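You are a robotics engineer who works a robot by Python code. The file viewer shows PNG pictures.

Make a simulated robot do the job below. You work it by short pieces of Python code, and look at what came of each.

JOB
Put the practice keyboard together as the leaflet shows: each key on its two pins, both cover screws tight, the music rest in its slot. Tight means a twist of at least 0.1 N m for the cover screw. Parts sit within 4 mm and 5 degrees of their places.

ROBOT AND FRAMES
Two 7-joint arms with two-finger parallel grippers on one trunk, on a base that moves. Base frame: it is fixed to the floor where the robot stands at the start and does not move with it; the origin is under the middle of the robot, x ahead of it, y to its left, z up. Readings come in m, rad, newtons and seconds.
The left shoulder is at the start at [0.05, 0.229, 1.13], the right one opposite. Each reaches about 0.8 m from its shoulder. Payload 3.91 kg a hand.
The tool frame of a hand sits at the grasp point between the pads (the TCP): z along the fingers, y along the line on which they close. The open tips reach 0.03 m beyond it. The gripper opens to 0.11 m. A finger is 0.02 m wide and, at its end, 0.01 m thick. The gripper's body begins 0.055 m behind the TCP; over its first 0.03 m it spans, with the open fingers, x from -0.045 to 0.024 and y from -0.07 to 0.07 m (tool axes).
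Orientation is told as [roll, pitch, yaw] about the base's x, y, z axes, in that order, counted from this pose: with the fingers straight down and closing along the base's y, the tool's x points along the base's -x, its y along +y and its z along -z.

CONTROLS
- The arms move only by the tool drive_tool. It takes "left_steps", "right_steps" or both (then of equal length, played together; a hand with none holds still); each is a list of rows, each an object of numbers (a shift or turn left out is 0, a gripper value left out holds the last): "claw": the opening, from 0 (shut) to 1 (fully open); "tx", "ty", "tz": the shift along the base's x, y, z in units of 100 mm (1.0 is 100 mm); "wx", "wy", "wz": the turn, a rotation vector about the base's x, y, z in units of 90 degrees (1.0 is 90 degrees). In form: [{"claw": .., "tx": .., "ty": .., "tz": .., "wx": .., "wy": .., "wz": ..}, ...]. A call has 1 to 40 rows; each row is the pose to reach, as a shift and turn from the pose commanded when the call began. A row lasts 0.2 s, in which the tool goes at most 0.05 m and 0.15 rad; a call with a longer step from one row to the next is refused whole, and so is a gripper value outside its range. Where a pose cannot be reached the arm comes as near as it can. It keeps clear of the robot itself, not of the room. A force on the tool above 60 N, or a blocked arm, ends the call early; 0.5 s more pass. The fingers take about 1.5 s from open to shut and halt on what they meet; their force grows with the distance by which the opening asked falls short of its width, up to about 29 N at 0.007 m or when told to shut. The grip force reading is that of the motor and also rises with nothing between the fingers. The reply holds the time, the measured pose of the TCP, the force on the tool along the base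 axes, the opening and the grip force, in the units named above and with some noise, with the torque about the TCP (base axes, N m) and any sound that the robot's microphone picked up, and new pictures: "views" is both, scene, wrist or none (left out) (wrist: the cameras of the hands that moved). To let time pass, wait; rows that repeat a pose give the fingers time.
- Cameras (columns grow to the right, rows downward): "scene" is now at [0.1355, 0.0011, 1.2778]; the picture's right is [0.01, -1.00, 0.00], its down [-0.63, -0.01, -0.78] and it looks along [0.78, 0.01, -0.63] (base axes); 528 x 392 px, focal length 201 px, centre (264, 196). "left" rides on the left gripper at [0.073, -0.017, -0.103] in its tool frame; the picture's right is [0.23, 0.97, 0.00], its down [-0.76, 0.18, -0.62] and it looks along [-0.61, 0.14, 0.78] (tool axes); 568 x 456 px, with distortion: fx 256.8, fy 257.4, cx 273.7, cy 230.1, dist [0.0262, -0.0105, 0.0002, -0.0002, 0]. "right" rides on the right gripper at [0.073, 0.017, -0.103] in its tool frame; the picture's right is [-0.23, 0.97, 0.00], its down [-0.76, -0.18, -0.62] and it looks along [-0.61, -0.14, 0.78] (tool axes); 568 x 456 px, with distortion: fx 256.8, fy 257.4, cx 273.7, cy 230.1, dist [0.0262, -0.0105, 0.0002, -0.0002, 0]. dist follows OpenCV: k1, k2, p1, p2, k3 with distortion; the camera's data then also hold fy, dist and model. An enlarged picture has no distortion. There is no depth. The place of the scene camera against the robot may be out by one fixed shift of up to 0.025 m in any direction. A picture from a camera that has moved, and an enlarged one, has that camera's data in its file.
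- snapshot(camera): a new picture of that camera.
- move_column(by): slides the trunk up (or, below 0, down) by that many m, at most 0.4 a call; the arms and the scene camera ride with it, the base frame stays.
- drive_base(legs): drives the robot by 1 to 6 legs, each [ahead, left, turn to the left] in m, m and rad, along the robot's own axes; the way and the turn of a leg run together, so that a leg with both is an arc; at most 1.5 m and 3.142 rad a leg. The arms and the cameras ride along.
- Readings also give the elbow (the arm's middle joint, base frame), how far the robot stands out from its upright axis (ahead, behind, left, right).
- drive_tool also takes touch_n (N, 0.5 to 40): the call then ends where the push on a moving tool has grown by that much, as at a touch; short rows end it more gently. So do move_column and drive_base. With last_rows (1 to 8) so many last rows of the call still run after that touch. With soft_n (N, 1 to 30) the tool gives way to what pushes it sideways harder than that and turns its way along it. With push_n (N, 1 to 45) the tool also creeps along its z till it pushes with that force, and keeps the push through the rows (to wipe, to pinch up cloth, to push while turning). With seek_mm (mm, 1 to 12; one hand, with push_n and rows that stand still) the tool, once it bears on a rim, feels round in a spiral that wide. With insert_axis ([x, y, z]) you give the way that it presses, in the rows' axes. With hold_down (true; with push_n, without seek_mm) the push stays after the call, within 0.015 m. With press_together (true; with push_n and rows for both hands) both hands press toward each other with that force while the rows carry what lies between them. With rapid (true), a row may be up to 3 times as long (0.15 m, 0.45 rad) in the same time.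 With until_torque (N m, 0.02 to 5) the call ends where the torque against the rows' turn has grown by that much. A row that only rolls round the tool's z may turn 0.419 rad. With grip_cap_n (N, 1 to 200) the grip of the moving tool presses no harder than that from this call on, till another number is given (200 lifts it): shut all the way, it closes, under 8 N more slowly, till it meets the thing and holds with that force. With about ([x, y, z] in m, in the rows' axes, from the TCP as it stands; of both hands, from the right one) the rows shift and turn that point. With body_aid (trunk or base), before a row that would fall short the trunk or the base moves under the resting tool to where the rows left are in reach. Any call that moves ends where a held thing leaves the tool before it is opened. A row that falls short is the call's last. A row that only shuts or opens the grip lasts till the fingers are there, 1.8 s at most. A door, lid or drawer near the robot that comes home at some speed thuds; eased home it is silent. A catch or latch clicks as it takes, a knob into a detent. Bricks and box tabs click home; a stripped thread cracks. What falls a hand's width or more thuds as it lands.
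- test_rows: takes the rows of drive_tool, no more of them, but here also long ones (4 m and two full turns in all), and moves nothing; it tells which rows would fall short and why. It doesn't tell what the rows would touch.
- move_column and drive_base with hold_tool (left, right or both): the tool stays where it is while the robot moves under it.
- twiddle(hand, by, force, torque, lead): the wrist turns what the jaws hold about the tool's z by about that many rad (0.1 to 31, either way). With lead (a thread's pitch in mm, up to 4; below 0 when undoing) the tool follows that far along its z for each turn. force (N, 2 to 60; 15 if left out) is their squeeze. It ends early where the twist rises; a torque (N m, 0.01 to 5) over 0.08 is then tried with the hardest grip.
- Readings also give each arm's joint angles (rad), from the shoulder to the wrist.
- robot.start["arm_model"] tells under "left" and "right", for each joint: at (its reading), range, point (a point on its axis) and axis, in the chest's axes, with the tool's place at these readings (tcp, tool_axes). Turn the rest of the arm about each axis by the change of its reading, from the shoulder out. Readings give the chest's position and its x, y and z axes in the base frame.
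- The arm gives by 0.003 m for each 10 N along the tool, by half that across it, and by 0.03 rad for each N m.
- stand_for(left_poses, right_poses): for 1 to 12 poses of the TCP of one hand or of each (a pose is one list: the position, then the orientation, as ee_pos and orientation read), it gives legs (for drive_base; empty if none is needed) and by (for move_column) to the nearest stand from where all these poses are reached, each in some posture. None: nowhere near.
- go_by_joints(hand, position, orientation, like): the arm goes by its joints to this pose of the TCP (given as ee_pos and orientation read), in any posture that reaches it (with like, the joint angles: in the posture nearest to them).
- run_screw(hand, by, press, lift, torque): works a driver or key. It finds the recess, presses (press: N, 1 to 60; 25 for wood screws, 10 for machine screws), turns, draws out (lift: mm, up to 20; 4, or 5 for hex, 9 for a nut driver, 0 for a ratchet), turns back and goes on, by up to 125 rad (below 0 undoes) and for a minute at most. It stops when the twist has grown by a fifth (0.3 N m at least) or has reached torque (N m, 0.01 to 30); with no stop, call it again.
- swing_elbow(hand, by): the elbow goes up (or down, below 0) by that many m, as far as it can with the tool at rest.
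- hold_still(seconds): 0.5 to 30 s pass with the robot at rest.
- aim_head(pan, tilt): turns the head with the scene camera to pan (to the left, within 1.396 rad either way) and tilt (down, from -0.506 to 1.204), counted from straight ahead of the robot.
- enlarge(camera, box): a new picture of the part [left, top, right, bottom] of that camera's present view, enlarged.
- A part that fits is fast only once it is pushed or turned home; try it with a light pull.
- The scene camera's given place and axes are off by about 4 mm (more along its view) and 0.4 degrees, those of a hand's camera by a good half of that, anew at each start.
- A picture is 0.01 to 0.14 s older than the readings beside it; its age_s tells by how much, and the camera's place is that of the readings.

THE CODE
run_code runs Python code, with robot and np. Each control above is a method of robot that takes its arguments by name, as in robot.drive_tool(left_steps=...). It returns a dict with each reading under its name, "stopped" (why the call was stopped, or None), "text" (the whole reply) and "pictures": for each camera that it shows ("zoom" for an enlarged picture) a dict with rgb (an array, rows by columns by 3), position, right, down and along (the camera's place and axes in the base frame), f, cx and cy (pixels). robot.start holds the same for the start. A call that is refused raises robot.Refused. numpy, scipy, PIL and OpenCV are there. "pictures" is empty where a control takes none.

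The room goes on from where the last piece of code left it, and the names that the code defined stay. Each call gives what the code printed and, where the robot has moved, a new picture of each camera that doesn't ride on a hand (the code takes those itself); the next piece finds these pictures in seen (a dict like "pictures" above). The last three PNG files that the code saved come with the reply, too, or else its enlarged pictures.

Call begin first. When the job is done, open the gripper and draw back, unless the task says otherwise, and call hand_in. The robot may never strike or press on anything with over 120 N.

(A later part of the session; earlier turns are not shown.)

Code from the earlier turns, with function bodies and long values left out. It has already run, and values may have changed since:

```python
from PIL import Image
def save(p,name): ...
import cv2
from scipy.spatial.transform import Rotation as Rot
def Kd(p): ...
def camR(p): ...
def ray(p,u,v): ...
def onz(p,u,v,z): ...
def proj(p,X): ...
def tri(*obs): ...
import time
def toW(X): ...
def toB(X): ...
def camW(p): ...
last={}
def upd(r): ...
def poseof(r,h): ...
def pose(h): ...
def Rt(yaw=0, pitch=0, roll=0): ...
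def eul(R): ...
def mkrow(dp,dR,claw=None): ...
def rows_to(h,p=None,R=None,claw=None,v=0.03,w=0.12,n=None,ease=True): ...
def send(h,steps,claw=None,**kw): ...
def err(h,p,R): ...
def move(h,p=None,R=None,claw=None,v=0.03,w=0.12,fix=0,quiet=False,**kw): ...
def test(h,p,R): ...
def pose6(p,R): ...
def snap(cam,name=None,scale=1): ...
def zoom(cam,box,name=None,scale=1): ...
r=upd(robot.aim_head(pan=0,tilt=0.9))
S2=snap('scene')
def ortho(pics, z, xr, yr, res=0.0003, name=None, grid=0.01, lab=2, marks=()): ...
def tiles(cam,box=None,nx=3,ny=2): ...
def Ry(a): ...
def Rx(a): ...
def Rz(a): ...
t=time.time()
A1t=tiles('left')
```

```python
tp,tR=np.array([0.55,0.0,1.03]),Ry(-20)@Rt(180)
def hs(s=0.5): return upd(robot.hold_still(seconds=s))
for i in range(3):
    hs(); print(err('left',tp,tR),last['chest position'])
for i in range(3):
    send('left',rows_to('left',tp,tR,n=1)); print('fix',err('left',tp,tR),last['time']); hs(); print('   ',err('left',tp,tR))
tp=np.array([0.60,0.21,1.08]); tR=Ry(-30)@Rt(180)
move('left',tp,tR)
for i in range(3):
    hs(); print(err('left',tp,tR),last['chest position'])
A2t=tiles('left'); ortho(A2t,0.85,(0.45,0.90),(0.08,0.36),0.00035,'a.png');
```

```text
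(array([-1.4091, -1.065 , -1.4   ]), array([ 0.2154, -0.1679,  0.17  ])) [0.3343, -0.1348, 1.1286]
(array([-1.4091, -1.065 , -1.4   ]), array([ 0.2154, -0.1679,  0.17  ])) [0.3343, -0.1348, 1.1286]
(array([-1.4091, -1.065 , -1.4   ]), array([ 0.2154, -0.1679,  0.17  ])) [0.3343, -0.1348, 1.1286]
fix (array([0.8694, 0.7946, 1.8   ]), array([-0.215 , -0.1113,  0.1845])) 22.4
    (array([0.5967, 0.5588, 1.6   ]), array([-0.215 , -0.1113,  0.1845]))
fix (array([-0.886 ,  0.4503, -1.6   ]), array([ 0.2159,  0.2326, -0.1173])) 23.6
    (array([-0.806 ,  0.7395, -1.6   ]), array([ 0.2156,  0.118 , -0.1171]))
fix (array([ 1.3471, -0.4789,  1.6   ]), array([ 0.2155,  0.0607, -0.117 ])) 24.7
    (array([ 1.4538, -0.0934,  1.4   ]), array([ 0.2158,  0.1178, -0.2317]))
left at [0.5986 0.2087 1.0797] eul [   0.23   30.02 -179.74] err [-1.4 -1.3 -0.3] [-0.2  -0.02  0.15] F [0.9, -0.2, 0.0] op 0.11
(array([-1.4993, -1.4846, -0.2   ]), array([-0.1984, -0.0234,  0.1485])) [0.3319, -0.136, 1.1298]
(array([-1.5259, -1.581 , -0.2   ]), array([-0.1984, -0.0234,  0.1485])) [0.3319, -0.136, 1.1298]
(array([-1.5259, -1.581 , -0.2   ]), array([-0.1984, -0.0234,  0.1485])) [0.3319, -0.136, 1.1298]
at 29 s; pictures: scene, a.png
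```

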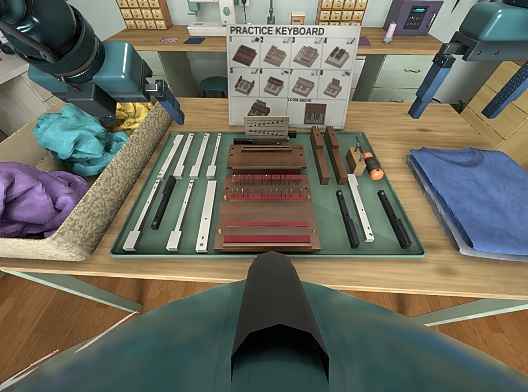

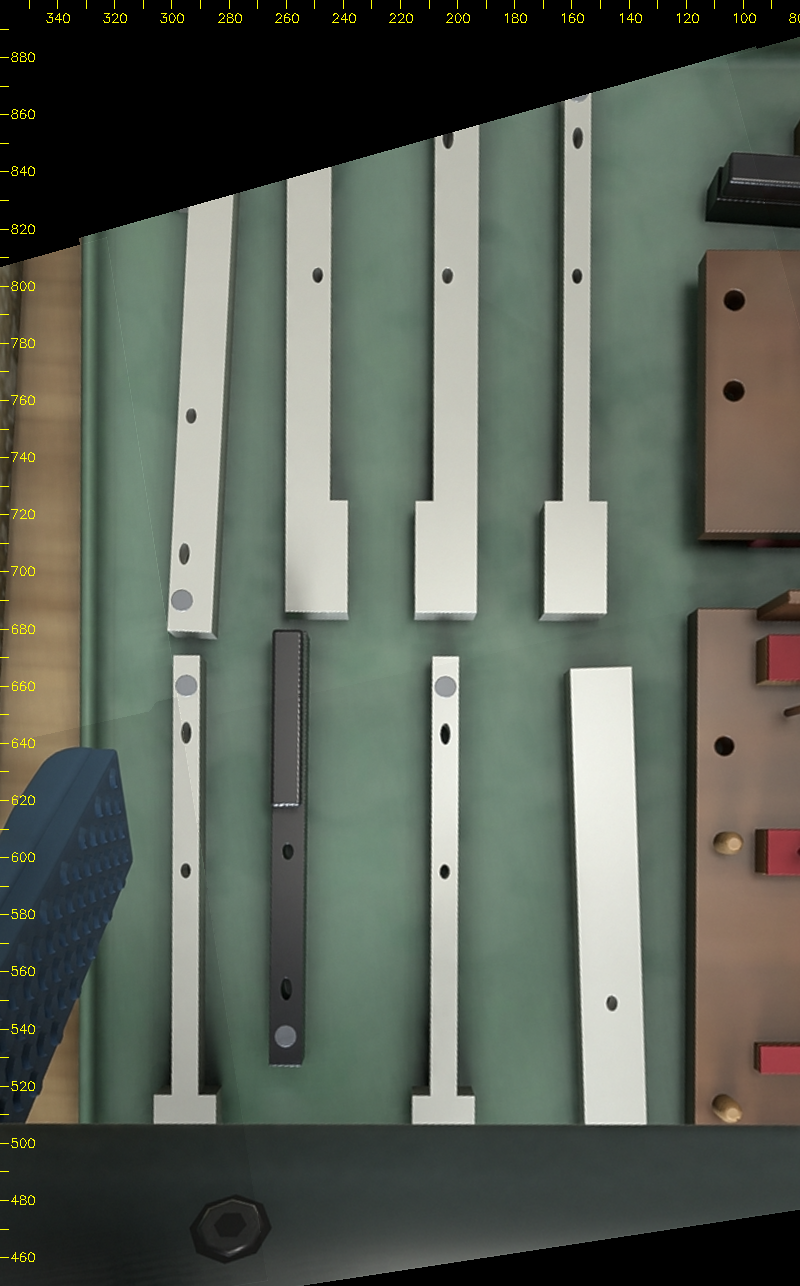

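```python
def step(h,d=(0,0,0),rv=(0,0,0),n=1,hold=0,**kw):
    d=np.array(d,float); rv=np.radians(np.array(rv,float))
    st=[(d*k/n,rv*k/n) for k in range(1,n+1)]+[(d,rv)]*hold
    return send(h,st,**kw)
move('left',[0.52,0.05,1.0],Rt(180))
hs(); p0=pose('left')[0]; R00=pose('left')[1]; c=np.zeros(3)
for d in [(0,0,0),(0,0,0),(0,.5,0),(0,.5,0),(0,.5,0),(0,.5,0),(0,-.5,0),(0,-.5,0),(0,-.5,0),(0,-.5,0),(0,-1,0),(0,1,0),(0,0,-1),(0,0,-1),(0,0,-3),(0,0,-3),(0,0,3),(1,0,0),(1,0,0),(-2,0,0)]:
    c+=d; t0=last['time']; step('left',np.array(d)/1000); e,a=err('left',p0+c/1000,R00); print(d,c,e.round(2),a.round(2),round(last['time']-t0,1),last['chest position'])
```

```text
left at [0.5195 0.0504 1.0008] eul [  -0.11    0.23 -179.62] err [-0.5  0.4  0.8] [ 0.12 -0.23  0.38] F [-0.6, 0.5, -0.7] op 0.11
(0, 0, 0) [0. 0. 0.] [0.03 0.1  0.  ] [0. 0. 0.] 0.3 [0.3324, -0.1352, 1.1293]
(0, 0, 0) [0. 0. 0.] [0.03 0.1  0.  ] [0. 0. 0.] 0.3 [0.3324, -0.1352, 1.1293]
(0, 0.5, 0) [0.  0.5 0. ] [ 0.03 -0.4   0.  ] [0. 0. 0.] 0.3 [0.3324, -0.1352, 1.1293]
(0, 0.5, 0) [0. 1. 0.] [ 1.16 -0.18 -1.2 ] [0. 0. 0.] 0.5 [0.3324, -0.1352, 1.1293]
(0, 0.5, 0) [0.  1.5 0. ] [ 1.16 -0.68 -1.2 ] [0. 0. 0.] 0.3 [0.3324, -0.1353, 1.1293]
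(0, 0.5, 0) [0. 2. 0.] [-0.02  0.18 -0.5 ] [0. 0. 0.] 0.5 [0.3324, -0.1352, 1.1293]
(0, -0.5, 0) [0.  1.5 0. ] [ 0.7   0.28 -0.5 ] [0. 0. 0.] 0.5 [0.3324, -0.1353, 1.1293]
(0, -0.5, 0) [0. 1. 0.] [ 0.67  0.68 -0.5 ] [-0.    0.06  0.06] 0.3 [0.3324, -0.1352, 1.1293]
(0, -0.5, 0) [0.  0.5 0. ] [ 0.67  1.18 -0.6 ] [ 0.06  0.   -0.06] 0.3 [0.3324, -0.1352, 1.1293]
(0, -0.5, 0) [0. 0. 0.] [ 1.49  1.25 -0.5 ] [ 0.17  0.   -0.06] 0.4 [0.3324, -0.1353, 1.1293]
(0, -1, 0) [ 0. -1.  0.] [ 1.26 -0.07 -1.5 ] [ 0.17  0.   -0.06] 0.5 [0.3324, -0.1353, 1.1293]
(0, 1, 0) [0. 0. 0.] [ 1.19  0.19 -1.8 ] [ 0.06  0.   -0.06] 0.5 [0.3324, -0.1352, 1.1293]
(0, 0, -1) [ 0.  0. -1.] [ 0.56  0.16 -1.1 ] [ 0.06  0.   -0.06] 0.6 [0.3324, -0.1352, 1.1293]
(0, 0, -1) [ 0.  0. -2.] [ 0.04  1.65 -0.4 ] [ 0.06  0.   -0.06] 0.4 [0.3324, -0.1352, 1.1293]
(0, 0, -3) [ 0.  0. -5.] [ 1.38  0.86 -1.1 ] [ 0.17  0.   -0.06] 0.6 [0.3324, -0.1352, 1.1293]
(0, 0, -3) [ 0.  0. -8.] [ 0.44  0.09 -0.6 ] [ 0.17  0.   -0.06] 0.4 [0.3324, -0.1352, 1.1293]
(0, 0, 3) [ 0.  0. -5.] [1.25 0.38 0.3 ] [ 0.06  0.   -0.06] 0.5 [0.3323, -0.1353, 1.1293]
(1, 0, 0) [ 1.  0. -5.] [1.91 0.02 0.3 ] [ 0.06 -0.06  0.  ] 0.4 [0.3324, -0.1352, 1.1293]
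(1, 0, 0) [ 2.  0. -5.] [1.98 0.14 0.1 ] [ 0.06 -0.06  0.  ] 0.4 [0.3324, -0.1352, 1.1293]
(-2, 0, 0) [ 0.  0. -5.] [ 0.57  0.57 -1.2 ] [ 0.17 -0.06 -0.06] 0.5 [0.3323, -0.1353, 1.1293]
at 40 s; pictures: scene
```

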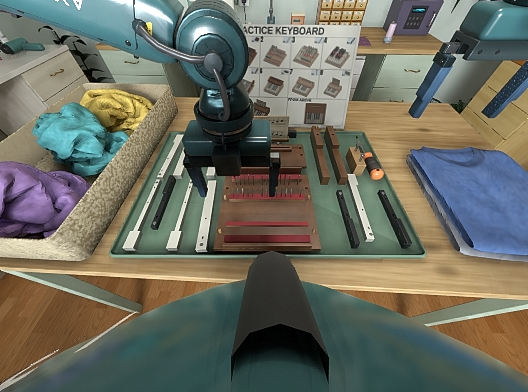

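```python
def view(h,nx=3,ny=2,box=None):
    hs(0.5)
    ps=tiles(h,box,nx,ny); p,R=pose(h)
    return dict(h=h,pics=ps,p=p,R=R)
VL=[]
for p,R in [([0.56,0.17,0.98],Ry(-15)@Rt(180)),([0.56,0.12,0.97],Rt(135)),([0.62,0.22,0.98],Rt(90)),([0.68,0.17,0.98],Rt(0)),([0.62,0.10,0.98],Rt(-50))]:
    move('left',p,R,w=0.14); VL.append(view('left'))
for i,k in enumerate([0,2,3]): ortho(VL[k]['pics'],0.84,(0.45,0.80),(-0.12,0.34),0.0005,'abc'[i]+'.png')
```

```text
left at [0.5596 0.1702 0.9791] eul [  0.06  15.01 179.58] err [-0.4  0.2 -0.9] [-0.06 -0.01 -0.44] F [-0.3, 1.3, 0.0] op 0.11
left at [0.5625 0.1203 0.9718] eul [  0.29   0.   134.99] err [2.5 0.3 1.8] [-0.2   0.2  -0.01] F [1.5, 0.2, -0.6] op 0.11
left at [0.6179 0.2203 0.9793] eul [-0.52 -0.23 90.18] err [-2.1  0.3 -0.7] [ 0.23 -0.52  0.18] F [-0.5, 0.8, -0.4] op 0.11
left at [0.6815 0.1692 0.9814] eul [ 0.23  0.17 -0.11] err [ 1.5 -0.8  1.4] [ 0.23  0.17 -0.11] F [-0.4, -0.7, 0.8] op 0.11
left at [0.6199 0.0999 0.9789] eul [  0.06   0.   -50.31] err [-0.1 -0.1 -1.1] [ 0.04 -0.04 -0.31] F [0.3, 0.6, -0.4] op 0.11
at 54 s; pictures: scene, a.png, b.png, c.png
```

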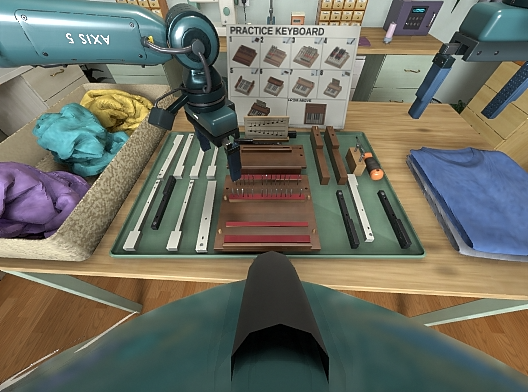

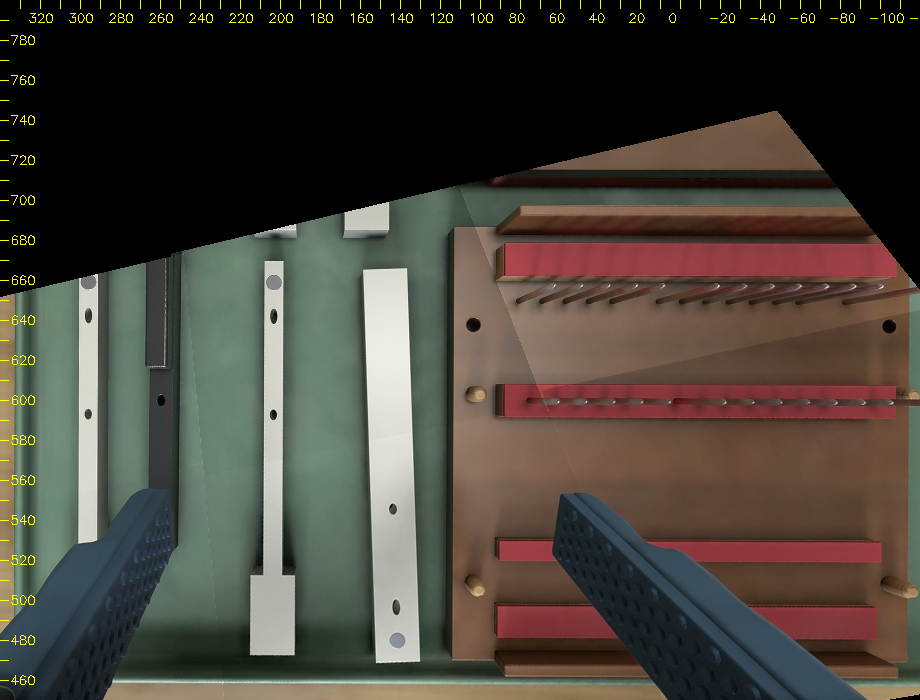

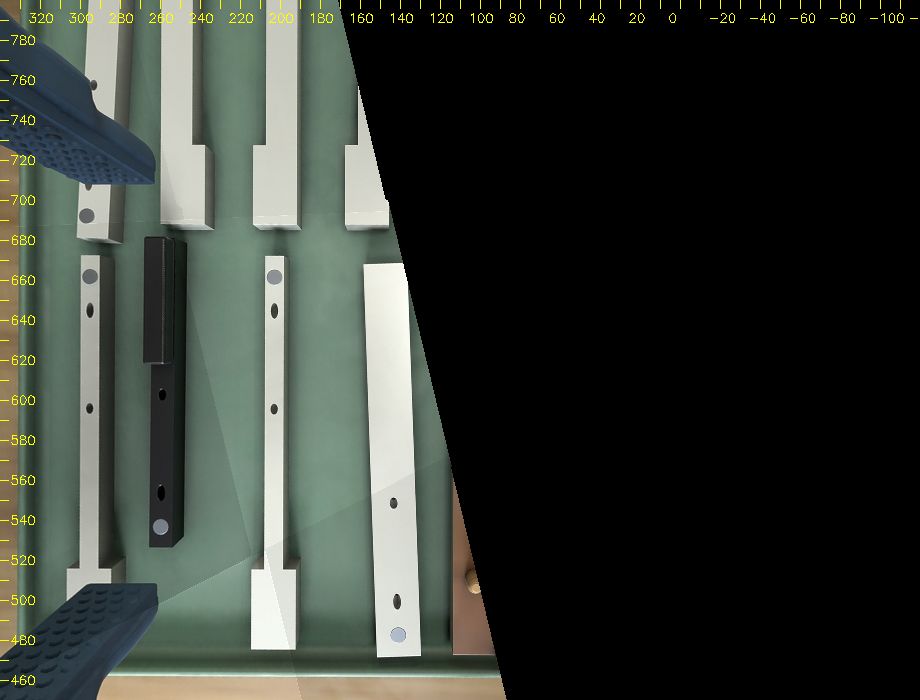

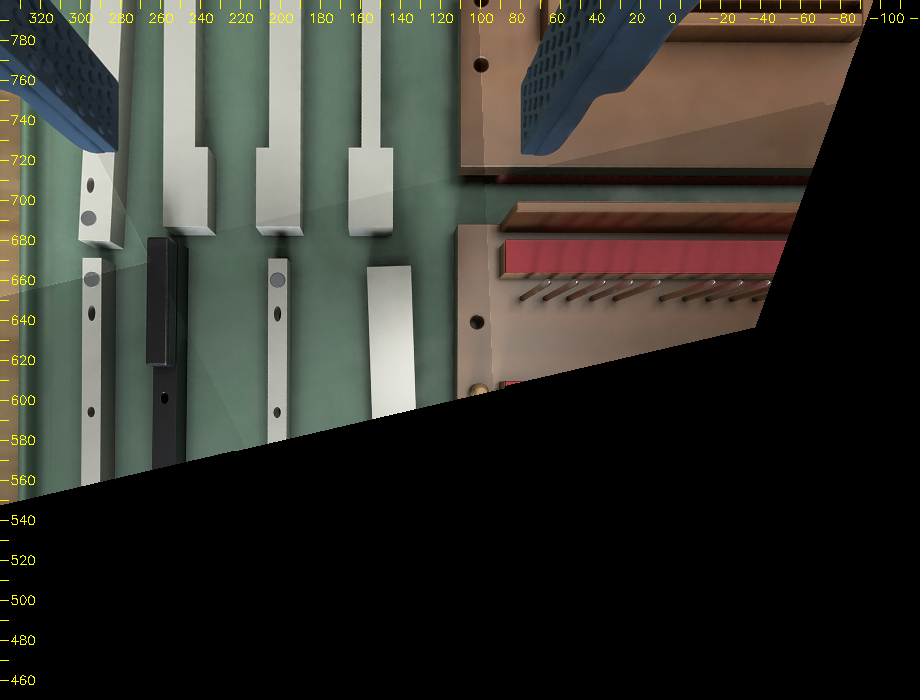

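```python
move('left',[0.55,0.30,1.08],Rt(20),w=0.14)
VR=[]
for p,R in [([0.68,-0.18,1.0],Rt(0)),([0.62,-0.08,0.98],Rt(40)),([0.62,-0.2,1.0],Rt(-90)),([0.60,0.05,0.98],Rt(-90)),([0.56,-0.12,0.98],Rt(-135)),([0.56,-0.18,1.0],Ry(-15)@Rt(180)),([0.55,0.0,0.98],Ry(-15)@Rt(180)),([0.64,-0.2,1.08],Ry(-35)@Rt(180))]:
    move('right',p,R,w=0.14); VR.append(view('right'))
ortho(VR[5]['pics'],0.84,(0.45,0.75),(-0.35,0.0),0.00035,'a.png')
ortho(VR[7]['pics'],0.84,(0.60,0.95),(-0.37,0.13),0.0004,'b.png');
```

```text
left at [0.5488 0.3006 1.0811] eul [-0.23 -0.06 20.05] err [-1.2  0.6  1.1] [-0.2  -0.13  0.05] F [-0.4, 0.3, 0.2] op 0.11
right at [ 0.6822 -0.1796  0.9992] eul [ 0.   -0.06 -0.06] err [ 2.2  0.4 -0.8] [-0.   -0.06 -0.06] F [0.6, -0.3, 0.4] op 0.11
right at [ 0.6184 -0.0796  0.9814] eul [ 0.11  0.17 40.22] err [-1.6  0.4  1.4] [-0.02  0.21  0.22] F [1.1, 0.0, -0.5] op 0.11
right at [ 0.6193 -0.1997  0.9995] eul [  0.11   0.17 -90.01] err [-0.7  0.3 -0.5] [ 0.17 -0.11 -0.01] F [-0.8, 0.0, 0.2] op 0.11
right at [0.6005 0.0489 0.9789] eul [  0.11  -0.06 -90.3 ] err [ 0.5 -1.1 -1.1] [-0.06 -0.11 -0.3 ] F [0.3, -0.3, -0.4] op 0.11
right at [ 0.5593 -0.1206  0.9804] eul [  -0.06    0.   -134.87] err [-0.7 -0.6  0.4] [0.04 0.04 0.13] F [-0.6, -0.6, 0.0] op 0.11
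right at [ 0.5607 -0.1806  0.9995] eul [   0.     15.01 -179.91] err [ 0.7 -0.6 -0.5] [ 0.   -0.01  0.09] F [-0.4, -0.4, 0.1] op 0.11
right at [0.5501 0.0013 0.981 ] eul [ -0.34  14.95 179.58] err [0.1 1.3 1. ] [ 0.33  0.04 -0.34] F [0.9, -0.3, -0.8] op 0.11
right at [ 0.6403 -0.2008  1.0802] eul [  0.11  35.12 179.92] err [ 0.3 -0.8  0.2] [-0.09 -0.12 -0.15] F [-0.4, 0.2, 0.2] op 0.11
at 80 s; pictures: scene, a.png, b.png
```

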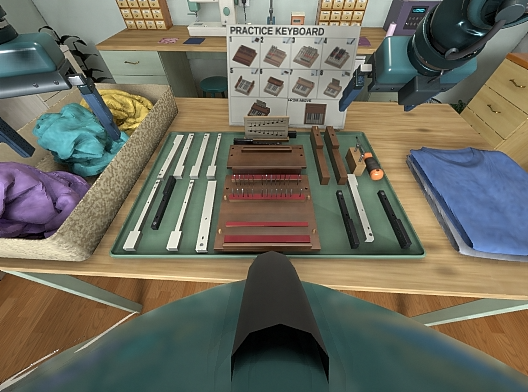

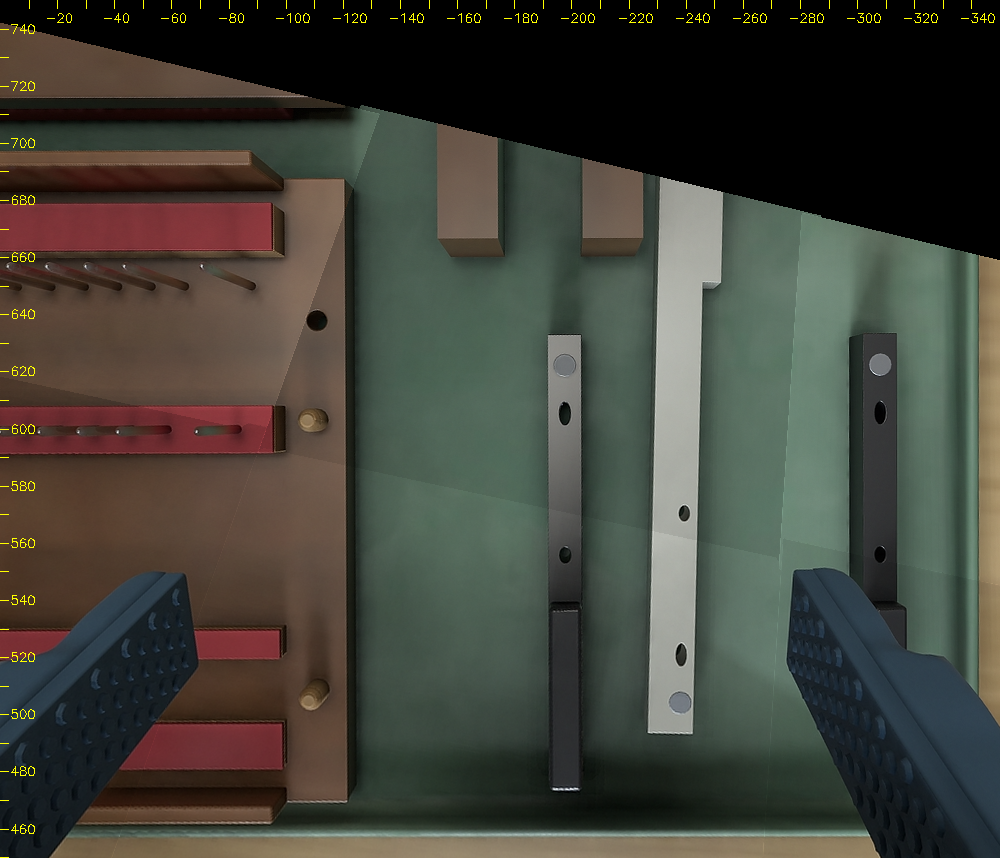

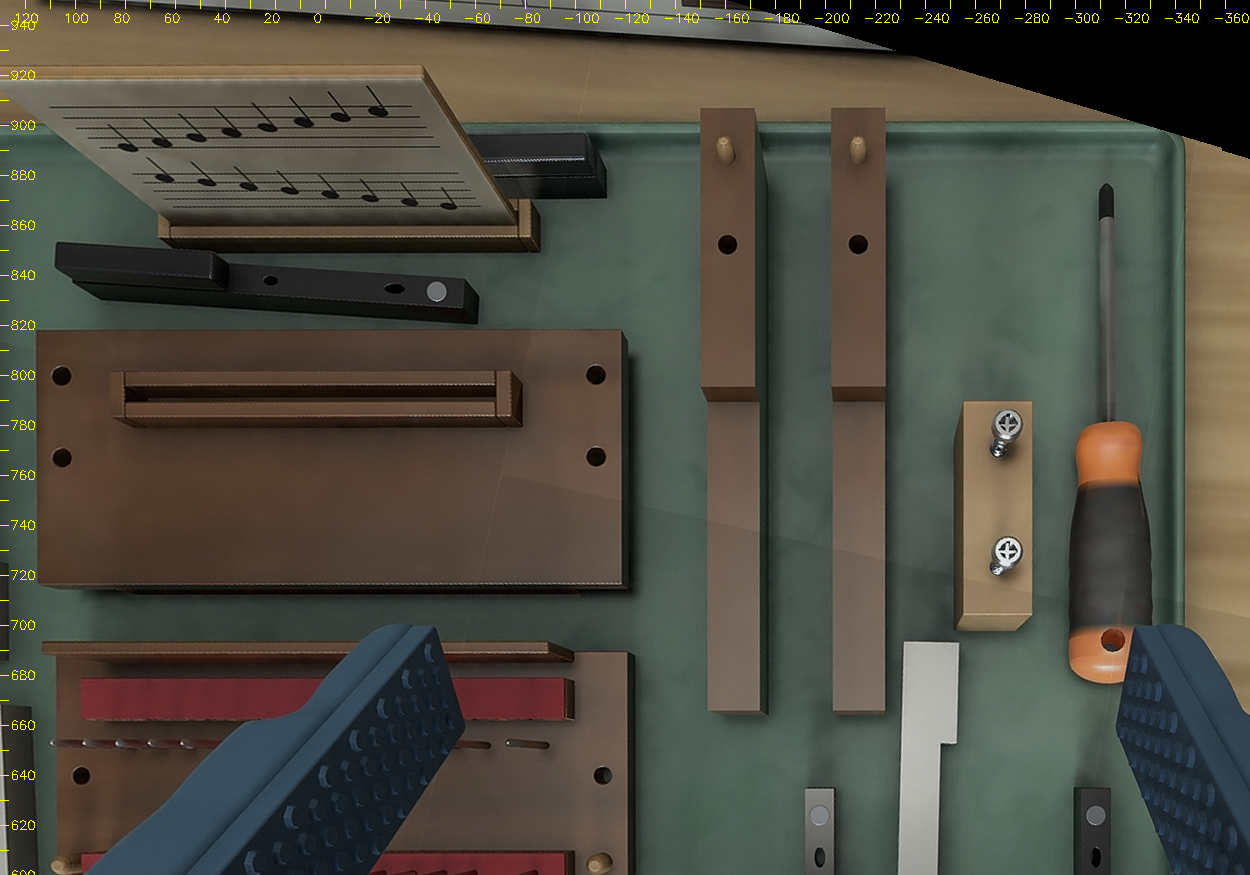

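```python
from scipy.optimize import least_squares
from scipy import ndimage as ndi
def bestpic(pics,X,mar=0.006):
    b=None;bs=-1e9
    for p in pics:
        if (X-p['position'])@p['along']<0.01: continue
        u,v=proj(p,X)[0]; H,Wd=p['rgb'].shape[:2]; m=min(u,v,Wd-1-u,H-1-v)
        m=m*np.linalg.norm(X-p['position'])/p['f']
        if m>bs: bs=m;b=p
    return b if bs>mar else None
def patch(p,X,ex,ey,half=0.008,res=0.0001):
    n=int(round(half/res)); g=np.arange(-n,n+1)*res
    P=X[None,None]+g[:,None,None]*ex+g[None,:,None]*ey
    uv=proj(p,P.reshape(-1,3)).reshape(len(g),len(g),2).astype(np.float32)
    return cv2.remap(p['rgb'],uv[...,0],uv[...,1],cv2.INTER_CUBIC,borderMode=cv2.BORDER_REPLICATE),n
def findell(pics,X,a,b,pol,ex=np.array([1.,0,0]),ey=np.array([0,1.,0]),search=0.004,mar=0.004):
    # pol -1: dark on light; +1: light on dark; 0 either
    X=np.array(X,float); p=bestpic(pics,X,mar)
    if p is None: return None
    res=0.0001; im,n=patch(p,X,ex,ey,search+max(a,b)+0.002,res); g=ndi.gaussian_filter(np.log(im.astype(float).mean(2)+15),1.5)
    ang=np.linspace(0,2*np.pi,48,endpoint=False); ca,sa=np.cos(ang),np.sin(ang)
    s=int(search/res); ii,jj=np.meshgrid(np.arange(n-s,n+s+1,2),np.arange(n-s,n+s+1,2),indexing='ij')
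    def ring(da): return ndi.map_coordinates(g,[ii[...,None]+(a+da)/res*ca,jj[...,None]+(b+da)/res*sa],order=1)
    d=ring(-0.0006)-ring(0.0006)
    best=None
    for pl in ([pol] if pol else [-1,1]):
        sc=np.percentile(d*pl,25,axis=-1)+0.3*np.mean(np.clip(d*pl,-.5,.5),axis=-1); k=np.unravel_index(sc.argmax(),sc.shape)
        if best is None or sc[k]>best[0]: best=(sc[k],k,pl)
    sc,k,pl=best; c=np.array([ii[k],jj[k]],float); A,B=a/res,b/res
    for it in range(3):
        t=np.arange(-8,8.01,0.5)
        pr=ndi.map_coordinates(g,[c[0]+(A+t[None])*ca[:,None],c[1]+(B+t[None])*sa[:,None]],order=1)
        gr=np.clip(-pl*np.gradient(np.exp(pr),axis=1),0,None)**3+1e-12; tt=(gr*t).sum(1)/gr.sum(1)
        M=np.stack([ca,sa,ca*ca,sa*sa],1); w=np.ones(len(ang))
        for q in range(4):
            x=np.linalg.lstsq(M*w[:,None],tt*w,rcond=None)[0]; e=tt-M@x; w=1/np.sqrt(1+(e/1.0)**2)
        c+=x[:2]; A+=x[2]; B+=x[3]
    Y=X+(c[0]-n)*res*ex+(c[1]-n)*res*ey
    return dict(X=Y,p=p,uv=proj(p,Y)[0],sc=sc,rms=float(np.median(abs(e)))*res*1000,a=A*res*1000,b=B*res*1000)
DISC=(0.0038,0.0038);SLOT=(0.0038,0.0019);HOLE=(0.0026,0.0018);BH=(0.0036,0.0036)
LM={}
def lm(n,x,y,z,s,pol): LM[n]=dict(X=np.array([x,y,z])/1000,s=s,pol=pol)
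for n,y in(('k1',295),('k2',202.5)):
    lm(n+'d',660.5,y,840,DISC,-1);lm(n+'s',643.5,y,840,SLOT,-1);lm(n+'h',594,y,840,HOLE,-1)
lm('k3h',547,143,840,HOLE,-1);lm('k3s',498,141.5,840,SLOT,-1);lm('k3d',481.5,141,840,DISC,-1)
lm('b1d',535.5,260,840,DISC,1)
lm('k4d',691,296.5,840,DISC,-1);lm('k4s',707.5,295.5,840,SLOT,-1);lm('k4h',757,293,840,HOLE,-1)
lm('bhL',638.5,101,838,BH,-1);lm('bhR',638,-109,838,BH,-1)
lm('b2d',622.5,-197,840,DISC,1);lm('b3d',622.5,-308,840,DISC,1)
lm('k8h',570.5,-239,840,HOLE,-1);lm('k8s',521,-238,840,SLOT,-1);lm('k8d',504,-238,840,DISC,-1)
views=[dict(h='left',pics=A1t),dict(h='left',pics=A2t)]+VL+VR
def detect(views,corr=lambda p,h:p):
    obs=[]
    for i,V in enumerate(views):
        pics=[corr(p,V['h']) for p in V['pics']]
        for n,L in LM.items():
            d=findell(pics,L['X'],*L['s'],L['pol'])
            if d and d['sc']>0.12 and d['rms']<0.12:
                k=[j for j,q in enumerate(pics) if q is d['p']][0]
                obs.append((i,n,V['pics'][k],d['uv'],d))
    return obs
obs=detect(views)
for n in LM: print(n,[(i,tuple((d['X'][:2]*1000).round(1).tolist())) for i,m,p,uv,d in obs if m==n], np.median([[d['a'],d['b']] for i,m,p,uv,d in obs if m==n],axis=0))
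```

```text
k1d [(1, (661.7, 296.9)), (3, (659.6, 295.2)), (4, (661.9, 295.2)), (5, (660.6, 294.4)), (6, (658.7, 292.5))] [3.8181 3.9982]
k1s [(1, (644.6, 297.0)), (2, (642.4, 296.0)), (3, (642.8, 295.1)), (4, (645.1, 295.2)), (5, (643.6, 294.4))] [3.8399 1.8217]
k1h [(1, (595.0, 297.2)), (2, (593.2, 296.2)), (4, (596.0, 295.4)), (5, (594.2, 294.7)), (8, (590.1, 296.0))] [2.6854 1.8175]
k2d [(0, (660.1, 203.2)), (1, (661.2, 203.7)), (2, (659.0, 203.3)), (3, (659.3, 203.0)), (4, (661.6, 203.0)), (5, (660.2, 201.4)), (6, (658.1, 199.5)), (13, (657.6, 198.1))] [3.8398 3.9764]
k2s [(0, (643.2, 203.2)), (1, (644.2, 203.7)), (2, (642.1, 203.4)), (3, (642.5, 203.0)), (4, (644.8, 203.0)), (5, (643.3, 201.5)), (6, (641.2, 199.5)), (13, (640.6, 197.8))] [3.8519 1.8314]
k2h [(0, (593.8, 203.4)), (1, (594.6, 204.0)), (2, (592.8, 203.6)), (3, (593.3, 203.2)), (4, (595.7, 203.2)), (5, (594.0, 201.7)), (6, (592.0, 199.8)), (8, (590.4, 203.4))] [2.6868 1.8202]
k3h [(0, (546.5, 143.3)), (1, (547.3, 143.8)), (2, (545.7, 143.7)), (3, (546.2, 143.5)), (4, (548.7, 143.4)), (6, (544.8, 139.8)), (8, (543.4, 143.4)), (10, (549.2, 142.5))] [2.8068 1.9522]
k3s [(2, (496.6, 142.1)), (3, (497.1, 141.8)), (4, (499.4, 141.7)), (8, (493.8, 141.8)), (10, (499.7, 140.6))] [3.9474 1.9516]
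k3d [(2, (480.0, 141.5)), (3, (480.6, 141.3)), (4, (482.8, 141.1)), (10, (483.0, 139.9))] [3.8423 3.9951]
b1d [(0, (534.8, 260.4)), (1, (535.4, 261.2)), (3, (534.5, 259.8)), (4, (536.8, 259.9))] [3.9009 3.8797]
k4d [(1, (692.4, 298.5)), (3, (690.0, 296.8)), (4, (692.3, 296.8)), (5, (691.1, 296.0)), (6, (689.2, 294.1))] [3.8311 3.9464]
k4s [(1, (709.0, 297.7)), (5, (707.6, 295.0)), (6, (705.7, 293.1))] [3.8291 1.8858]
k4h [(1, (758.6, 295.2)), (4, (757.7, 293.3)), (6, (755.0, 290.6))] [2.6822 1.8788]
bhL [(0, (639.1, 104.2)), (1, (639.9, 102.7)), (2, (638.0, 102.9)), (3, (638.1, 104.0)), (5, (639.3, 101.3)), (6, (637.5, 99.5)), (10, (642.5, 102.7)), (12, (637.5, 100.0)), (13, (637.2, 99.5)), (14, (639.8, 99.3))] [3.5979 3.6285]
bhR [(0, (638.2, -105.3)), (1, (639.0, -107.1)), (2, (637.3, -106.6)), (6, (636.4, -108.5)), (8, (637.6, -104.0)), (10, (642.7, -107.1)), (11, (640.7, -109.8)), (12, (638.2, -110.2)), (13, (637.4, -110.9)), (14, (639.9, -110.4))] [3.5713 3.6467]
b2d [(9, (624.6, -194.9)), (11, (625.0, -196.0)), (13, (621.1, -196.5)), (14, (623.9, -197.6))] [3.8609 3.8084]
b3d [(9, (624.8, -304.9)), (11, (625.4, -306.2)), (12, (622.5, -307.9)), (14, (624.0, -308.2))] [3.8824 3.8716]
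k8h [(9, (572.8, -236.6)), (11, (572.4, -237.5)), (12, (570.5, -239.4)), (13, (569.3, -238.0)), (14, (572.1, -239.5))] [2.7995 1.9709]
k8s [(9, (523.3, -235.4)), (11, (523.8, -236.4)), (12, (520.9, -238.3)), (13, (519.7, -236.5))] [3.9805 1.9675]
k8d [(9, (506.5, -235.2)), (11, (507.1, -236.2)), (12, (504.3, -237.9)), (13, (503.0, -236.3))] [3.9029 3.9587]
at 80 s; pictures: none, as the robot has not moved
```

```python
CAL={'left':np.zeros(7),'right':np.zeros(7)}
def corr(p,h,c=None):
    c=CAL[h] if c is None else c
    q=dict(p); R=camR(p)  # rows: axes
    q['position']=p['position']+R.T@c[:3]*1e-3
    R2=Rot.from_rotvec(c[3:6]*1e-3).as_matrix()@R
    q['right'],q['down'],q['along']=R2
    return q
names=list(LM)
def resid(x,ob):
    cal={'left':x[:6],'right':x[6:12]}; P=x[12:].reshape(-1,3)/1000; out=[]
    for i,n,p,uv,d in ob:
        h=views[i]['h']; q=corr(p,h,cal[h]); X=P[names.index(n)]
        out+=list((proj(q,X)[0]-uv)/q['f']*np.linalg.norm(X-q['position'])*1000)
    return np.r_[out,x[:12]*0.005]
x0=np.r_[np.zeros(12),np.concatenate([LM[n]['X']*1000 for n in names])]
sol=least_squares(resid,x0,args=(obs,),loss='soft_l1',f_scale=0.15,diff_step=None,x_scale=1.0)
e=resid(sol.x,obs)[:-12].reshape(-1,2)
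print(sol.x[:12].round(2),np.sqrt((e**2).mean()))
J=sol.jac; print(np.sqrt(np.diag(np.linalg.inv(J.T@J)))[:15]*np.sqrt((e**2).mean()))
for i in range(len(views)): print(i,[tuple(e[k].round(2).tolist()) for k,o in enumerate(obs) if o[0]==i][:8])
for n,X in zip(names,sol.x[12:].reshape(-1,3)): print(n,X.round(2))
```

```text
[ 1.77 -0.11 -4.21  7.98 -0.3   1.45 -3.35  0.53 -3.37  6.86  1.43 -2.11] 0.7290758458926306
[0.9799 1.7616 0.8067 4.7943 2.3538 2.3744 1.6623 2.5958 1.117  7.0082 3.8096 2.4064 0.9845 1.1825 2.583 ]
0 [(0.36, 0.41), (0.4, 0.38), (0.1, 0.11), (0.42, 0.08), (0.09, 0.07), (0.11, 0.23), (0.75, -0.13)]
1 [(-0.08, 0.26), (0.04, 0.28), (0.03, 0.06), (-0.16, 0.27), (-0.17, 0.12), (-0.01, -0.25), (-0.32, -0.54), (0.05, -0.63)]
2 [(-0.5, -0.2), (-0.86, -0.07), (-0.08, -0.08), (-0.07, -0.06), (-0.04, -0.13), (-0.04, -0.14), (-0.54, -0.26), (-0.64, -0.38)]
3 [(-0.13, -0.34), (-0.08, -0.1), (-0.07, -0.03), (-0.05, -0.03), (-0.2, 0.07), (0.04, 0.02), (-0.13, 0.05), (-0.19, 0.04)]
4 [(0.9, -0.07), (0.98, 0.06), (1.01, 0.69), (1.2, 0.05), (1.18, 0.1), (1.21, 0.34), (1.88, 0.28), (1.65, 1.04)]
5 [(-1.62, -0.44), (-1.49, -0.42), (-0.72, -0.13), (-1.22, -0.41), (-1.21, -0.36), (-1.15, -0.25), (-1.63, -0.71), (-1.75, -0.55)]
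6 [(0.63, 0.03), (0.56, 0.11), (0.66, 0.16), (1.08, 0.2), (0.69, 0.03), (0.29, -0.01), (0.12, 0.15), (0.02, 0.39)]
7 []
8 [(-0.09, 0.06), (0.01, -0.05), (0.24, 0.02), (-0.01, 0.01), (0.54, -0.97)]
9 [(0.07, -0.53), (0.79, -0.02), (0.29, -0.85), (0.16, -0.62), (0.15, -0.67)]
10 [(0.37, 2.83), (0.43, 1.97), (0.52, 1.67), (-1.08, 2.54), (-1.17, 1.02)]
11 [(-0.63, 1.78), (-1.41, 1.89), (-0.35, 2.06), (-0.47, 0.3), (-1.22, 0.93), (-1.15, 0.86)]
12 [(-0.42, -0.26), (-0.11, 0.27), (0.07, -0.02), (-0.03, 0.63), (0.16, 0.64), (0.16, 0.72)]
13 [(-0.54, -1.82), (-0.63, -1.79), (-0.59, -1.25), (0.07, -1.6), (-0.02, -0.88), (-0.0, -1.32), (0.0, -0.82), (0.0, -0.84)]
14 [(0.61, 0.03), (0.28, 0.11), (0.92, 0.08), (-0.15, -0.14), (0.44, 0.02)]
k1d [659.82 295.73 841.33]
k1s [642.64 295.66 841.61]
k1h [592.99 295.69 842.95]
k2d [659.27 201.98 842.32]
k2s [642.34 202.07 842.18]
k2h [592.88 202.2  842.83]
k3h [545.49 141.96 842.59]
k3s [495.63 140.63 841.94]
k3d [479.03 140.15 842.11]
b1d [533.61 259.77 842.65]
k4d [690.47 297.28 841.41]
k4s [707.63 296.72 840.73]
k4h [757.34 294.01 841.29]
bhL [637.89 102.09 843.19]
bhR [ 637.66 -107.07  842.83]
b2d [ 621.28 -194.51  840.95]
b3d [ 621.88 -303.93  844.81]
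k8h [ 569.21 -236.14  841.16]
k8s [ 518.91 -235.2   840.85]
k8d [ 502.12 -234.81  841.13]
at 80 s; pictures: none, as the robot has not moved
```

```python
nv=len(views)
def fproj(p,X):
    c=camR(p)@(X-p['position']); return np.array([c[0]/c[2]*p['f']+p['cx'],c[1]/c[2]*p.get('fy',p['f'])+p['cy']])
def viewerr(q,d):
    q=dict(q); q['position']=q['position']+d[:3]*1e-3
    R2=camR(q)@Rot.from_rotvec(d[3:6]*1e-3).as_matrix().T
    q['right'],q['down'],q['along']=R2; return q
def resid2(x,ob,st,sr,sf):
    cal={'left':x[:8],'right':x[8:16]}; D=x[16:16+6*nv].reshape(-1,6); P=x[16+6*nv:].reshape(-1,3)/1000; out=[]
    cache={}
    for i,n,p,uv,d in ob:
        h=views[i]['h']
        if id(p) not in cache:
            q=viewerr(corr(p,h,cal[h]),D[i]); q['fy']=q['f']*(1+cal[h][6]*1e-3+cal[h][7]*1e-3); q['f']=q['f']*(1+cal[h][6]*1e-3); cache[id(p)]=q
        q=cache[id(p)]; X=P[names.index(n)]
        out+=list((fproj(q,X)-uv)/q['f']*np.linalg.norm(X-q['position'])*1000/0.05)
    return np.r_[out,x[:16]/np.tile([3,3,3,6,6,6,sf,sf],2),(D/np.array([st]*3+[sr]*3)).ravel()]
for st,sr,sf in[(0.05,0.2,20),(1,3,20),(1,3,0.01)]:
    x0=np.r_[np.zeros(16+6*nv),sol.x[12:]]
    s2=least_squares(resid2,x0,args=(obs,st,sr,sf),max_nfev=12)
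    e=resid2(s2.x,obs,st,sr,sf)[:2*len(obs)].reshape(-1,2)*0.05
    print(st,sr,sf,s2.x[:16].round(2),np.sqrt((e**2).mean()))
    print(s2.x[16:16+6*nv].reshape(-1,6).round(2))
for n,X in zip(names,s2.x[16+6*nv:].reshape(-1,3)): print(n,X.round(2))
```

```text
0.05 0.2 20 [ 2.38  0.29 -5.39  5.42  1.11  3.61  5.54  1.9  -3.12  1.99  0.42 -0.15  1.94 -2.26 -8.88 -3.49] 0.08506992506070675
[[ 0.1  -0.17 -0.11 -1.15 -0.53  0.54]
 [-0.03  0.2  -0.12  1.33  0.19  0.11]
 [ 0.04  0.31  0.05  0.89 -0.28  0.19]
 [ 0.12  0.02 -0.06 -0.   -0.41 -0.08]
 [-0.38  0.08  0.3   0.69  1.67 -0.32]
 [ 0.11 -0.29 -0.08 -1.22 -0.39 -0.38]
 [ 0.21  0.31  0.02  0.82 -0.7   0.5 ]
 [ 0.    0.    0.   -0.   -0.   -0.  ]
 [-0.22 -0.05 -0.02  0.11  0.9  -0.44]
 [ 0.32  0.18 -0.06  0.76 -1.52  0.51]
 [-0.32 -0.54 -0.15 -1.79  1.18 -0.1 ]
 [-0.21  0.   -0.05  0.29  0.73 -1.3 ]
 [-0.09 -0.03  0.16  0.21  0.38 -0.54]
 [ 0.53  0.03  0.25  0.2  -2.22  0.68]
 [-0.19 -0.06 -0.13 -0.86  1.1   0.95]]
1 3 20 [  2.24   1.27  -4.53   3.15   0.61   3.68   1.53   0.27  -2.86   2.94   2.31  -2.16   2.34  -1.72 -18.47  -5.54] 0.05919889159329172
[[ 0.47 -0.37  0.06 -0.75  0.61  0.68]
 [-0.71  0.59 -0.78  0.29 -1.4   0.37]
 [-0.07  0.42  0.1   0.71 -1.1   0.18]
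 [ 0.61 -0.36 -0.02  1.44  0.98  0.42]
 [-0.83 -0.14  0.58  1.38  0.38 -0.76]
 [ 0.22 -0.59 -0.06  0.22  0.17 -0.43]
 [ 0.44  0.69  0.28  0.06  0.11  0.34]
 [-0.    0.    0.    0.    0.    0.  ]
 [-0.43 -0.1   0.43 -0.7   0.77 -2.21]
 [ 0.12  0.39 -0.06 -1.01 -2.14  1.91]
 [-0.81 -0.83 -0.07 -0.51 -0.12 -0.57]
 [ 0.81 -0.6   0.27  2.21  4.02 -3.21]
 [-0.67  0.27  0.05 -1.11 -1.69 -0.4 ]
 [ 0.82  0.25  0.47 -0.56 -1.46  1.29]
 [ 0.02  0.37 -1.24 -1.8   0.85  1.25]]
1 3 0.01 [ 2.16  0.8  -3.08  2.71  0.56  3.51  0.   -0.   -3.05 -0.92 -1.72  7.48  2.01 -2.13 -0.    0.  ] 0.06314568620729352
[[ 0.11 -0.68 -0.22  0.1   0.09  0.67]
 [-0.87  0.77 -1.18 -0.53 -0.77  0.13]
 [-0.04  0.54  0.1   0.04 -0.88 -0.14]
 [ 0.88 -0.5   0.09  1.12  0.93  0.68]
 [-0.59 -0.33  0.58  1.11  0.82 -0.5 ]
 [ 0.16 -0.51 -0.03 -0.41  0.3  -0.61]
 [ 0.53  0.95  0.39 -0.6   0.56  0.23]
 [-0.   -0.   -0.   -0.   -0.   -0.  ]
 [-0.54 -0.06  0.17  0.41 -1.   -0.61]
 [ 0.04  0.7   0.14  0.76 -2.89  1.78]
 [-0.25 -1.29  0.17 -0.13  1.64 -0.12]
 [ 0.09 -0.12 -0.74 -0.62  1.85 -1.65]
 [-0.56  0.51  0.25 -0.3  -1.55 -1.28]
 [ 0.73 -0.41  0.69  1.65 -1.14  0.56]
 [ 0.33  0.42 -0.42 -1.01  2.34  0.4 ]]
k1d [659.86 296.27 840.86]
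k1s [642.78 296.3  840.75]
k1h [593.04 296.35 840.83]
k2d [659.73 202.68 840.84]
k2s [642.7  202.72 840.67]
k2h [592.93 202.78 840.71]
k3h [545.47 142.17 840.51]
k3s [495.66 140.36 840.42]
k3d [479.04 139.73 840.71]
b1d [533.22 260.08 840.91]
k4d [690.64 297.99 840.82]
k4s [707.39 297.17 840.63]
k4h [757.26 294.9  840.36]
bhL [638.46 102.15 841.45]
bhR [ 638.27 -107.06  841.27]
b2d [ 622.27 -193.74  840.45]
b3d [ 622.26 -304.68  840.2 ]
k8h [ 569.96 -235.69  840.09]
k8s [ 520.23 -234.56  839.89]
k8d [ 503.5  -234.19  840.15]
at 80 s; pictures: none, as the robot has not moved
```

```python
CAL['left']=s2.x[:6].copy(); CAL['right']=s2.x[8:14].copy()
Dv=s2.x[16:16+6*nv].reshape(-1,6)
for n,X in zip(names,s2.x[16+6*nv:].reshape(-1,3)): LM[n]['X']=X/1000
CV=[[viewerr(corr(p,V['h']),Dv[i]) for p in V['pics']] for i,V in enumerate(views)]
def cview(h,nx=3,ny=2,box=None,wait=True):
    if wait: hs(0.5)
    return [corr(p,h) for p in tiles(h,box,nx,ny)]
def czoom(h,box,name=None,scale=1): return corr(zoom(h,box,name,scale),h)
def csnap(h,name=None,scale=1): return corr(snap(h,name,scale),h)
def plane(pics,O,ex,ey,ur,vr,res,name=None,grid=0.01,lab=1,marks=(),lines=()):
    # picture: up = +ex, left = +ey ; coordinates relative to O
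    ex=np.array(ex,float);ey=np.array(ey,float);ez=np.cross(ex,ey);M=np.array([ex,ey,ez]); qs=[]
    for p in pics:
        q=dict(p); q['position']=M@(p['position']-O)
        for k in('right','down','along'): q[k]=M@p[k]
        qs.append(q)
    return ortho(qs,0,ur,vr,res,name,grid,lab,[M@(np.array(m)-O) for m in marks])
move('right',[0.55,-0.33,1.08],Rt(-180),w=0.14)
move('left',[0.55,0.05,1.0],Ry(-35)@Rt(0),w=0.14)
move('left',[0.56,0.0,0.95],Ry(-35)@Rt(0),w=0.14)
B1=cview('left',4,3); csnap('left','a.png',2)
plane(B1,np.array([0.602,0,0]),[0,0,1],[0,1,0],(0.82,0.92),(-0.13,0.13),0.0002,'b.png');
```

```text
right at [ 0.5497 -0.3298  1.0776] eul [  -0.23    0.06 -179.79] err [-0.3  0.2 -2.4] [ 0.23 -0.06  0.21] F [0.0, 0.2, -0.4] op 0.11
left at [0.5491 0.05   0.9995] eul [  0.11 -35.01   0.11] err [-0.9  0.  -0.5] [ 0.09 -0.01  0.18] F [-0.2, -0.4, -0.4] op 0.11
left at [0.5598 0.0002 0.9504] eul [  0.11 -35.01   0.17] err [-0.2  0.2  0.4] [ 0.09 -0.01  0.24] F [-0.1, 0.3, -0.3] op 0.11
at 86 s; pictures: scene, a.png, b.png
```

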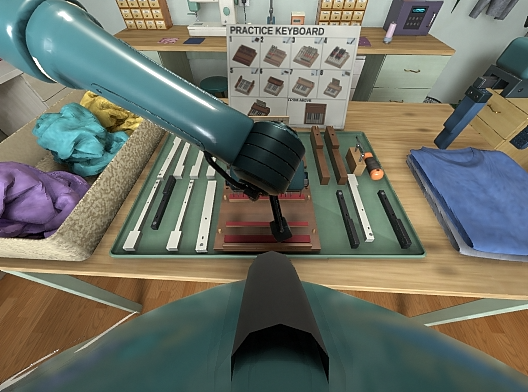

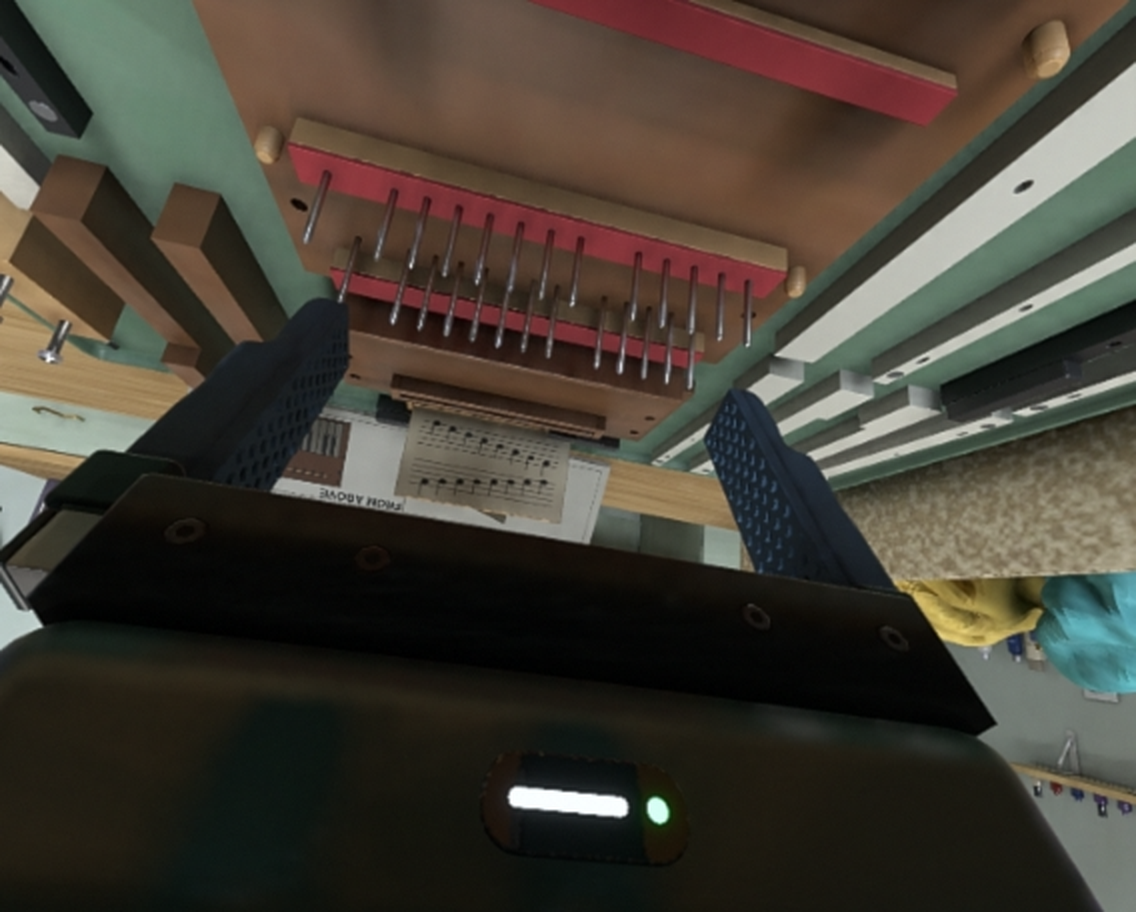

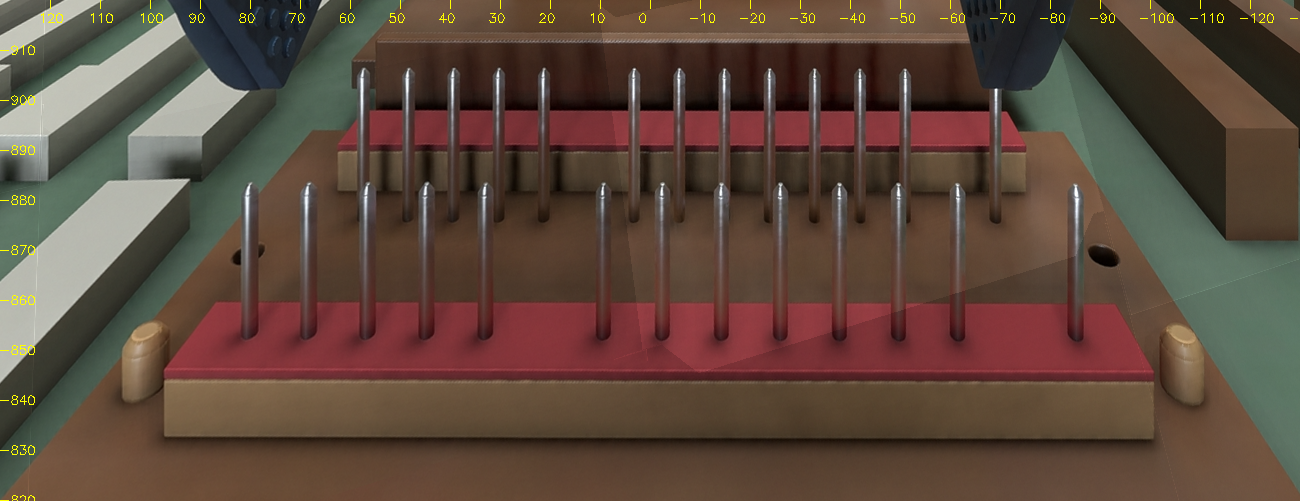

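```python
move('left',[0.57,0.05,1.0],Rt(45),w=0.14)
move('left',[0.58,0.06,0.96],Rx(-25)@Rt(90),w=0.14)
B2=cview('left',4,3)
plane(B2,np.array([0,0.080,0]),[0,0,1],[1,0,0],(0.81,0.92),(0.44,0.72),0.00022,'a.png');
move('left',[0.575,0.04,0.97],Rt(180),w=0.14)
move('left',[0.575,0.05,0.935],Rt(180),claw=0.15)
step('left',hold=4)
B3=cview('left',4,3)
ortho(B3,0.8413,(0.46,0.70),(-0.13,0.13),0.00022,'b.png')
move('left',[0.60,-0.03,0.95],Rt(180))
B4=cview('left',4,3)
ortho(B4,0.8413,(0.46,0.70),(-0.13,0.13),0.00022,'c.png');
```

```text
left at [0.5713 0.0505 1.0003] eul [ 0.06  0.17 45.26] err [1.3 0.5 0.3] [-0.08  0.16  0.26] F [0.0, 0.2, 0.4] op 0.11
left at [0.5804 0.0594 0.9599] eul [-0.23 24.75 89.5 ] err [ 0.4 -0.6 -0.1] [ 0.25 -0.21 -0.41] F [-0.5, -0.8, -0.5] op 0.11
left at [0.5744 0.0398 0.9698] eul [  -0.06   -0.06 -179.91] err [-0.6 -0.2 -0.2] [0.06 0.06 0.09] F [-0.7, 0.0, -0.2] op 0.11
left at [0.5736 0.0501 0.9332] eul [  -0.17   -0.23 -179.85] err [-1.4  0.1 -1.8] [0.17 0.23 0.15] F [0.7, -0.1, -0.2] op 0.0161
left at [ 0.6002 -0.0291  0.9518] eul [  0.11   0.17 179.63] err [0.2 0.9 1.8] [-0.12 -0.17 -0.37] F [-0.1, 0.1, 0.4] op 0.0161
at 99 s; pictures: scene, a.png, b.png, c.png
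```

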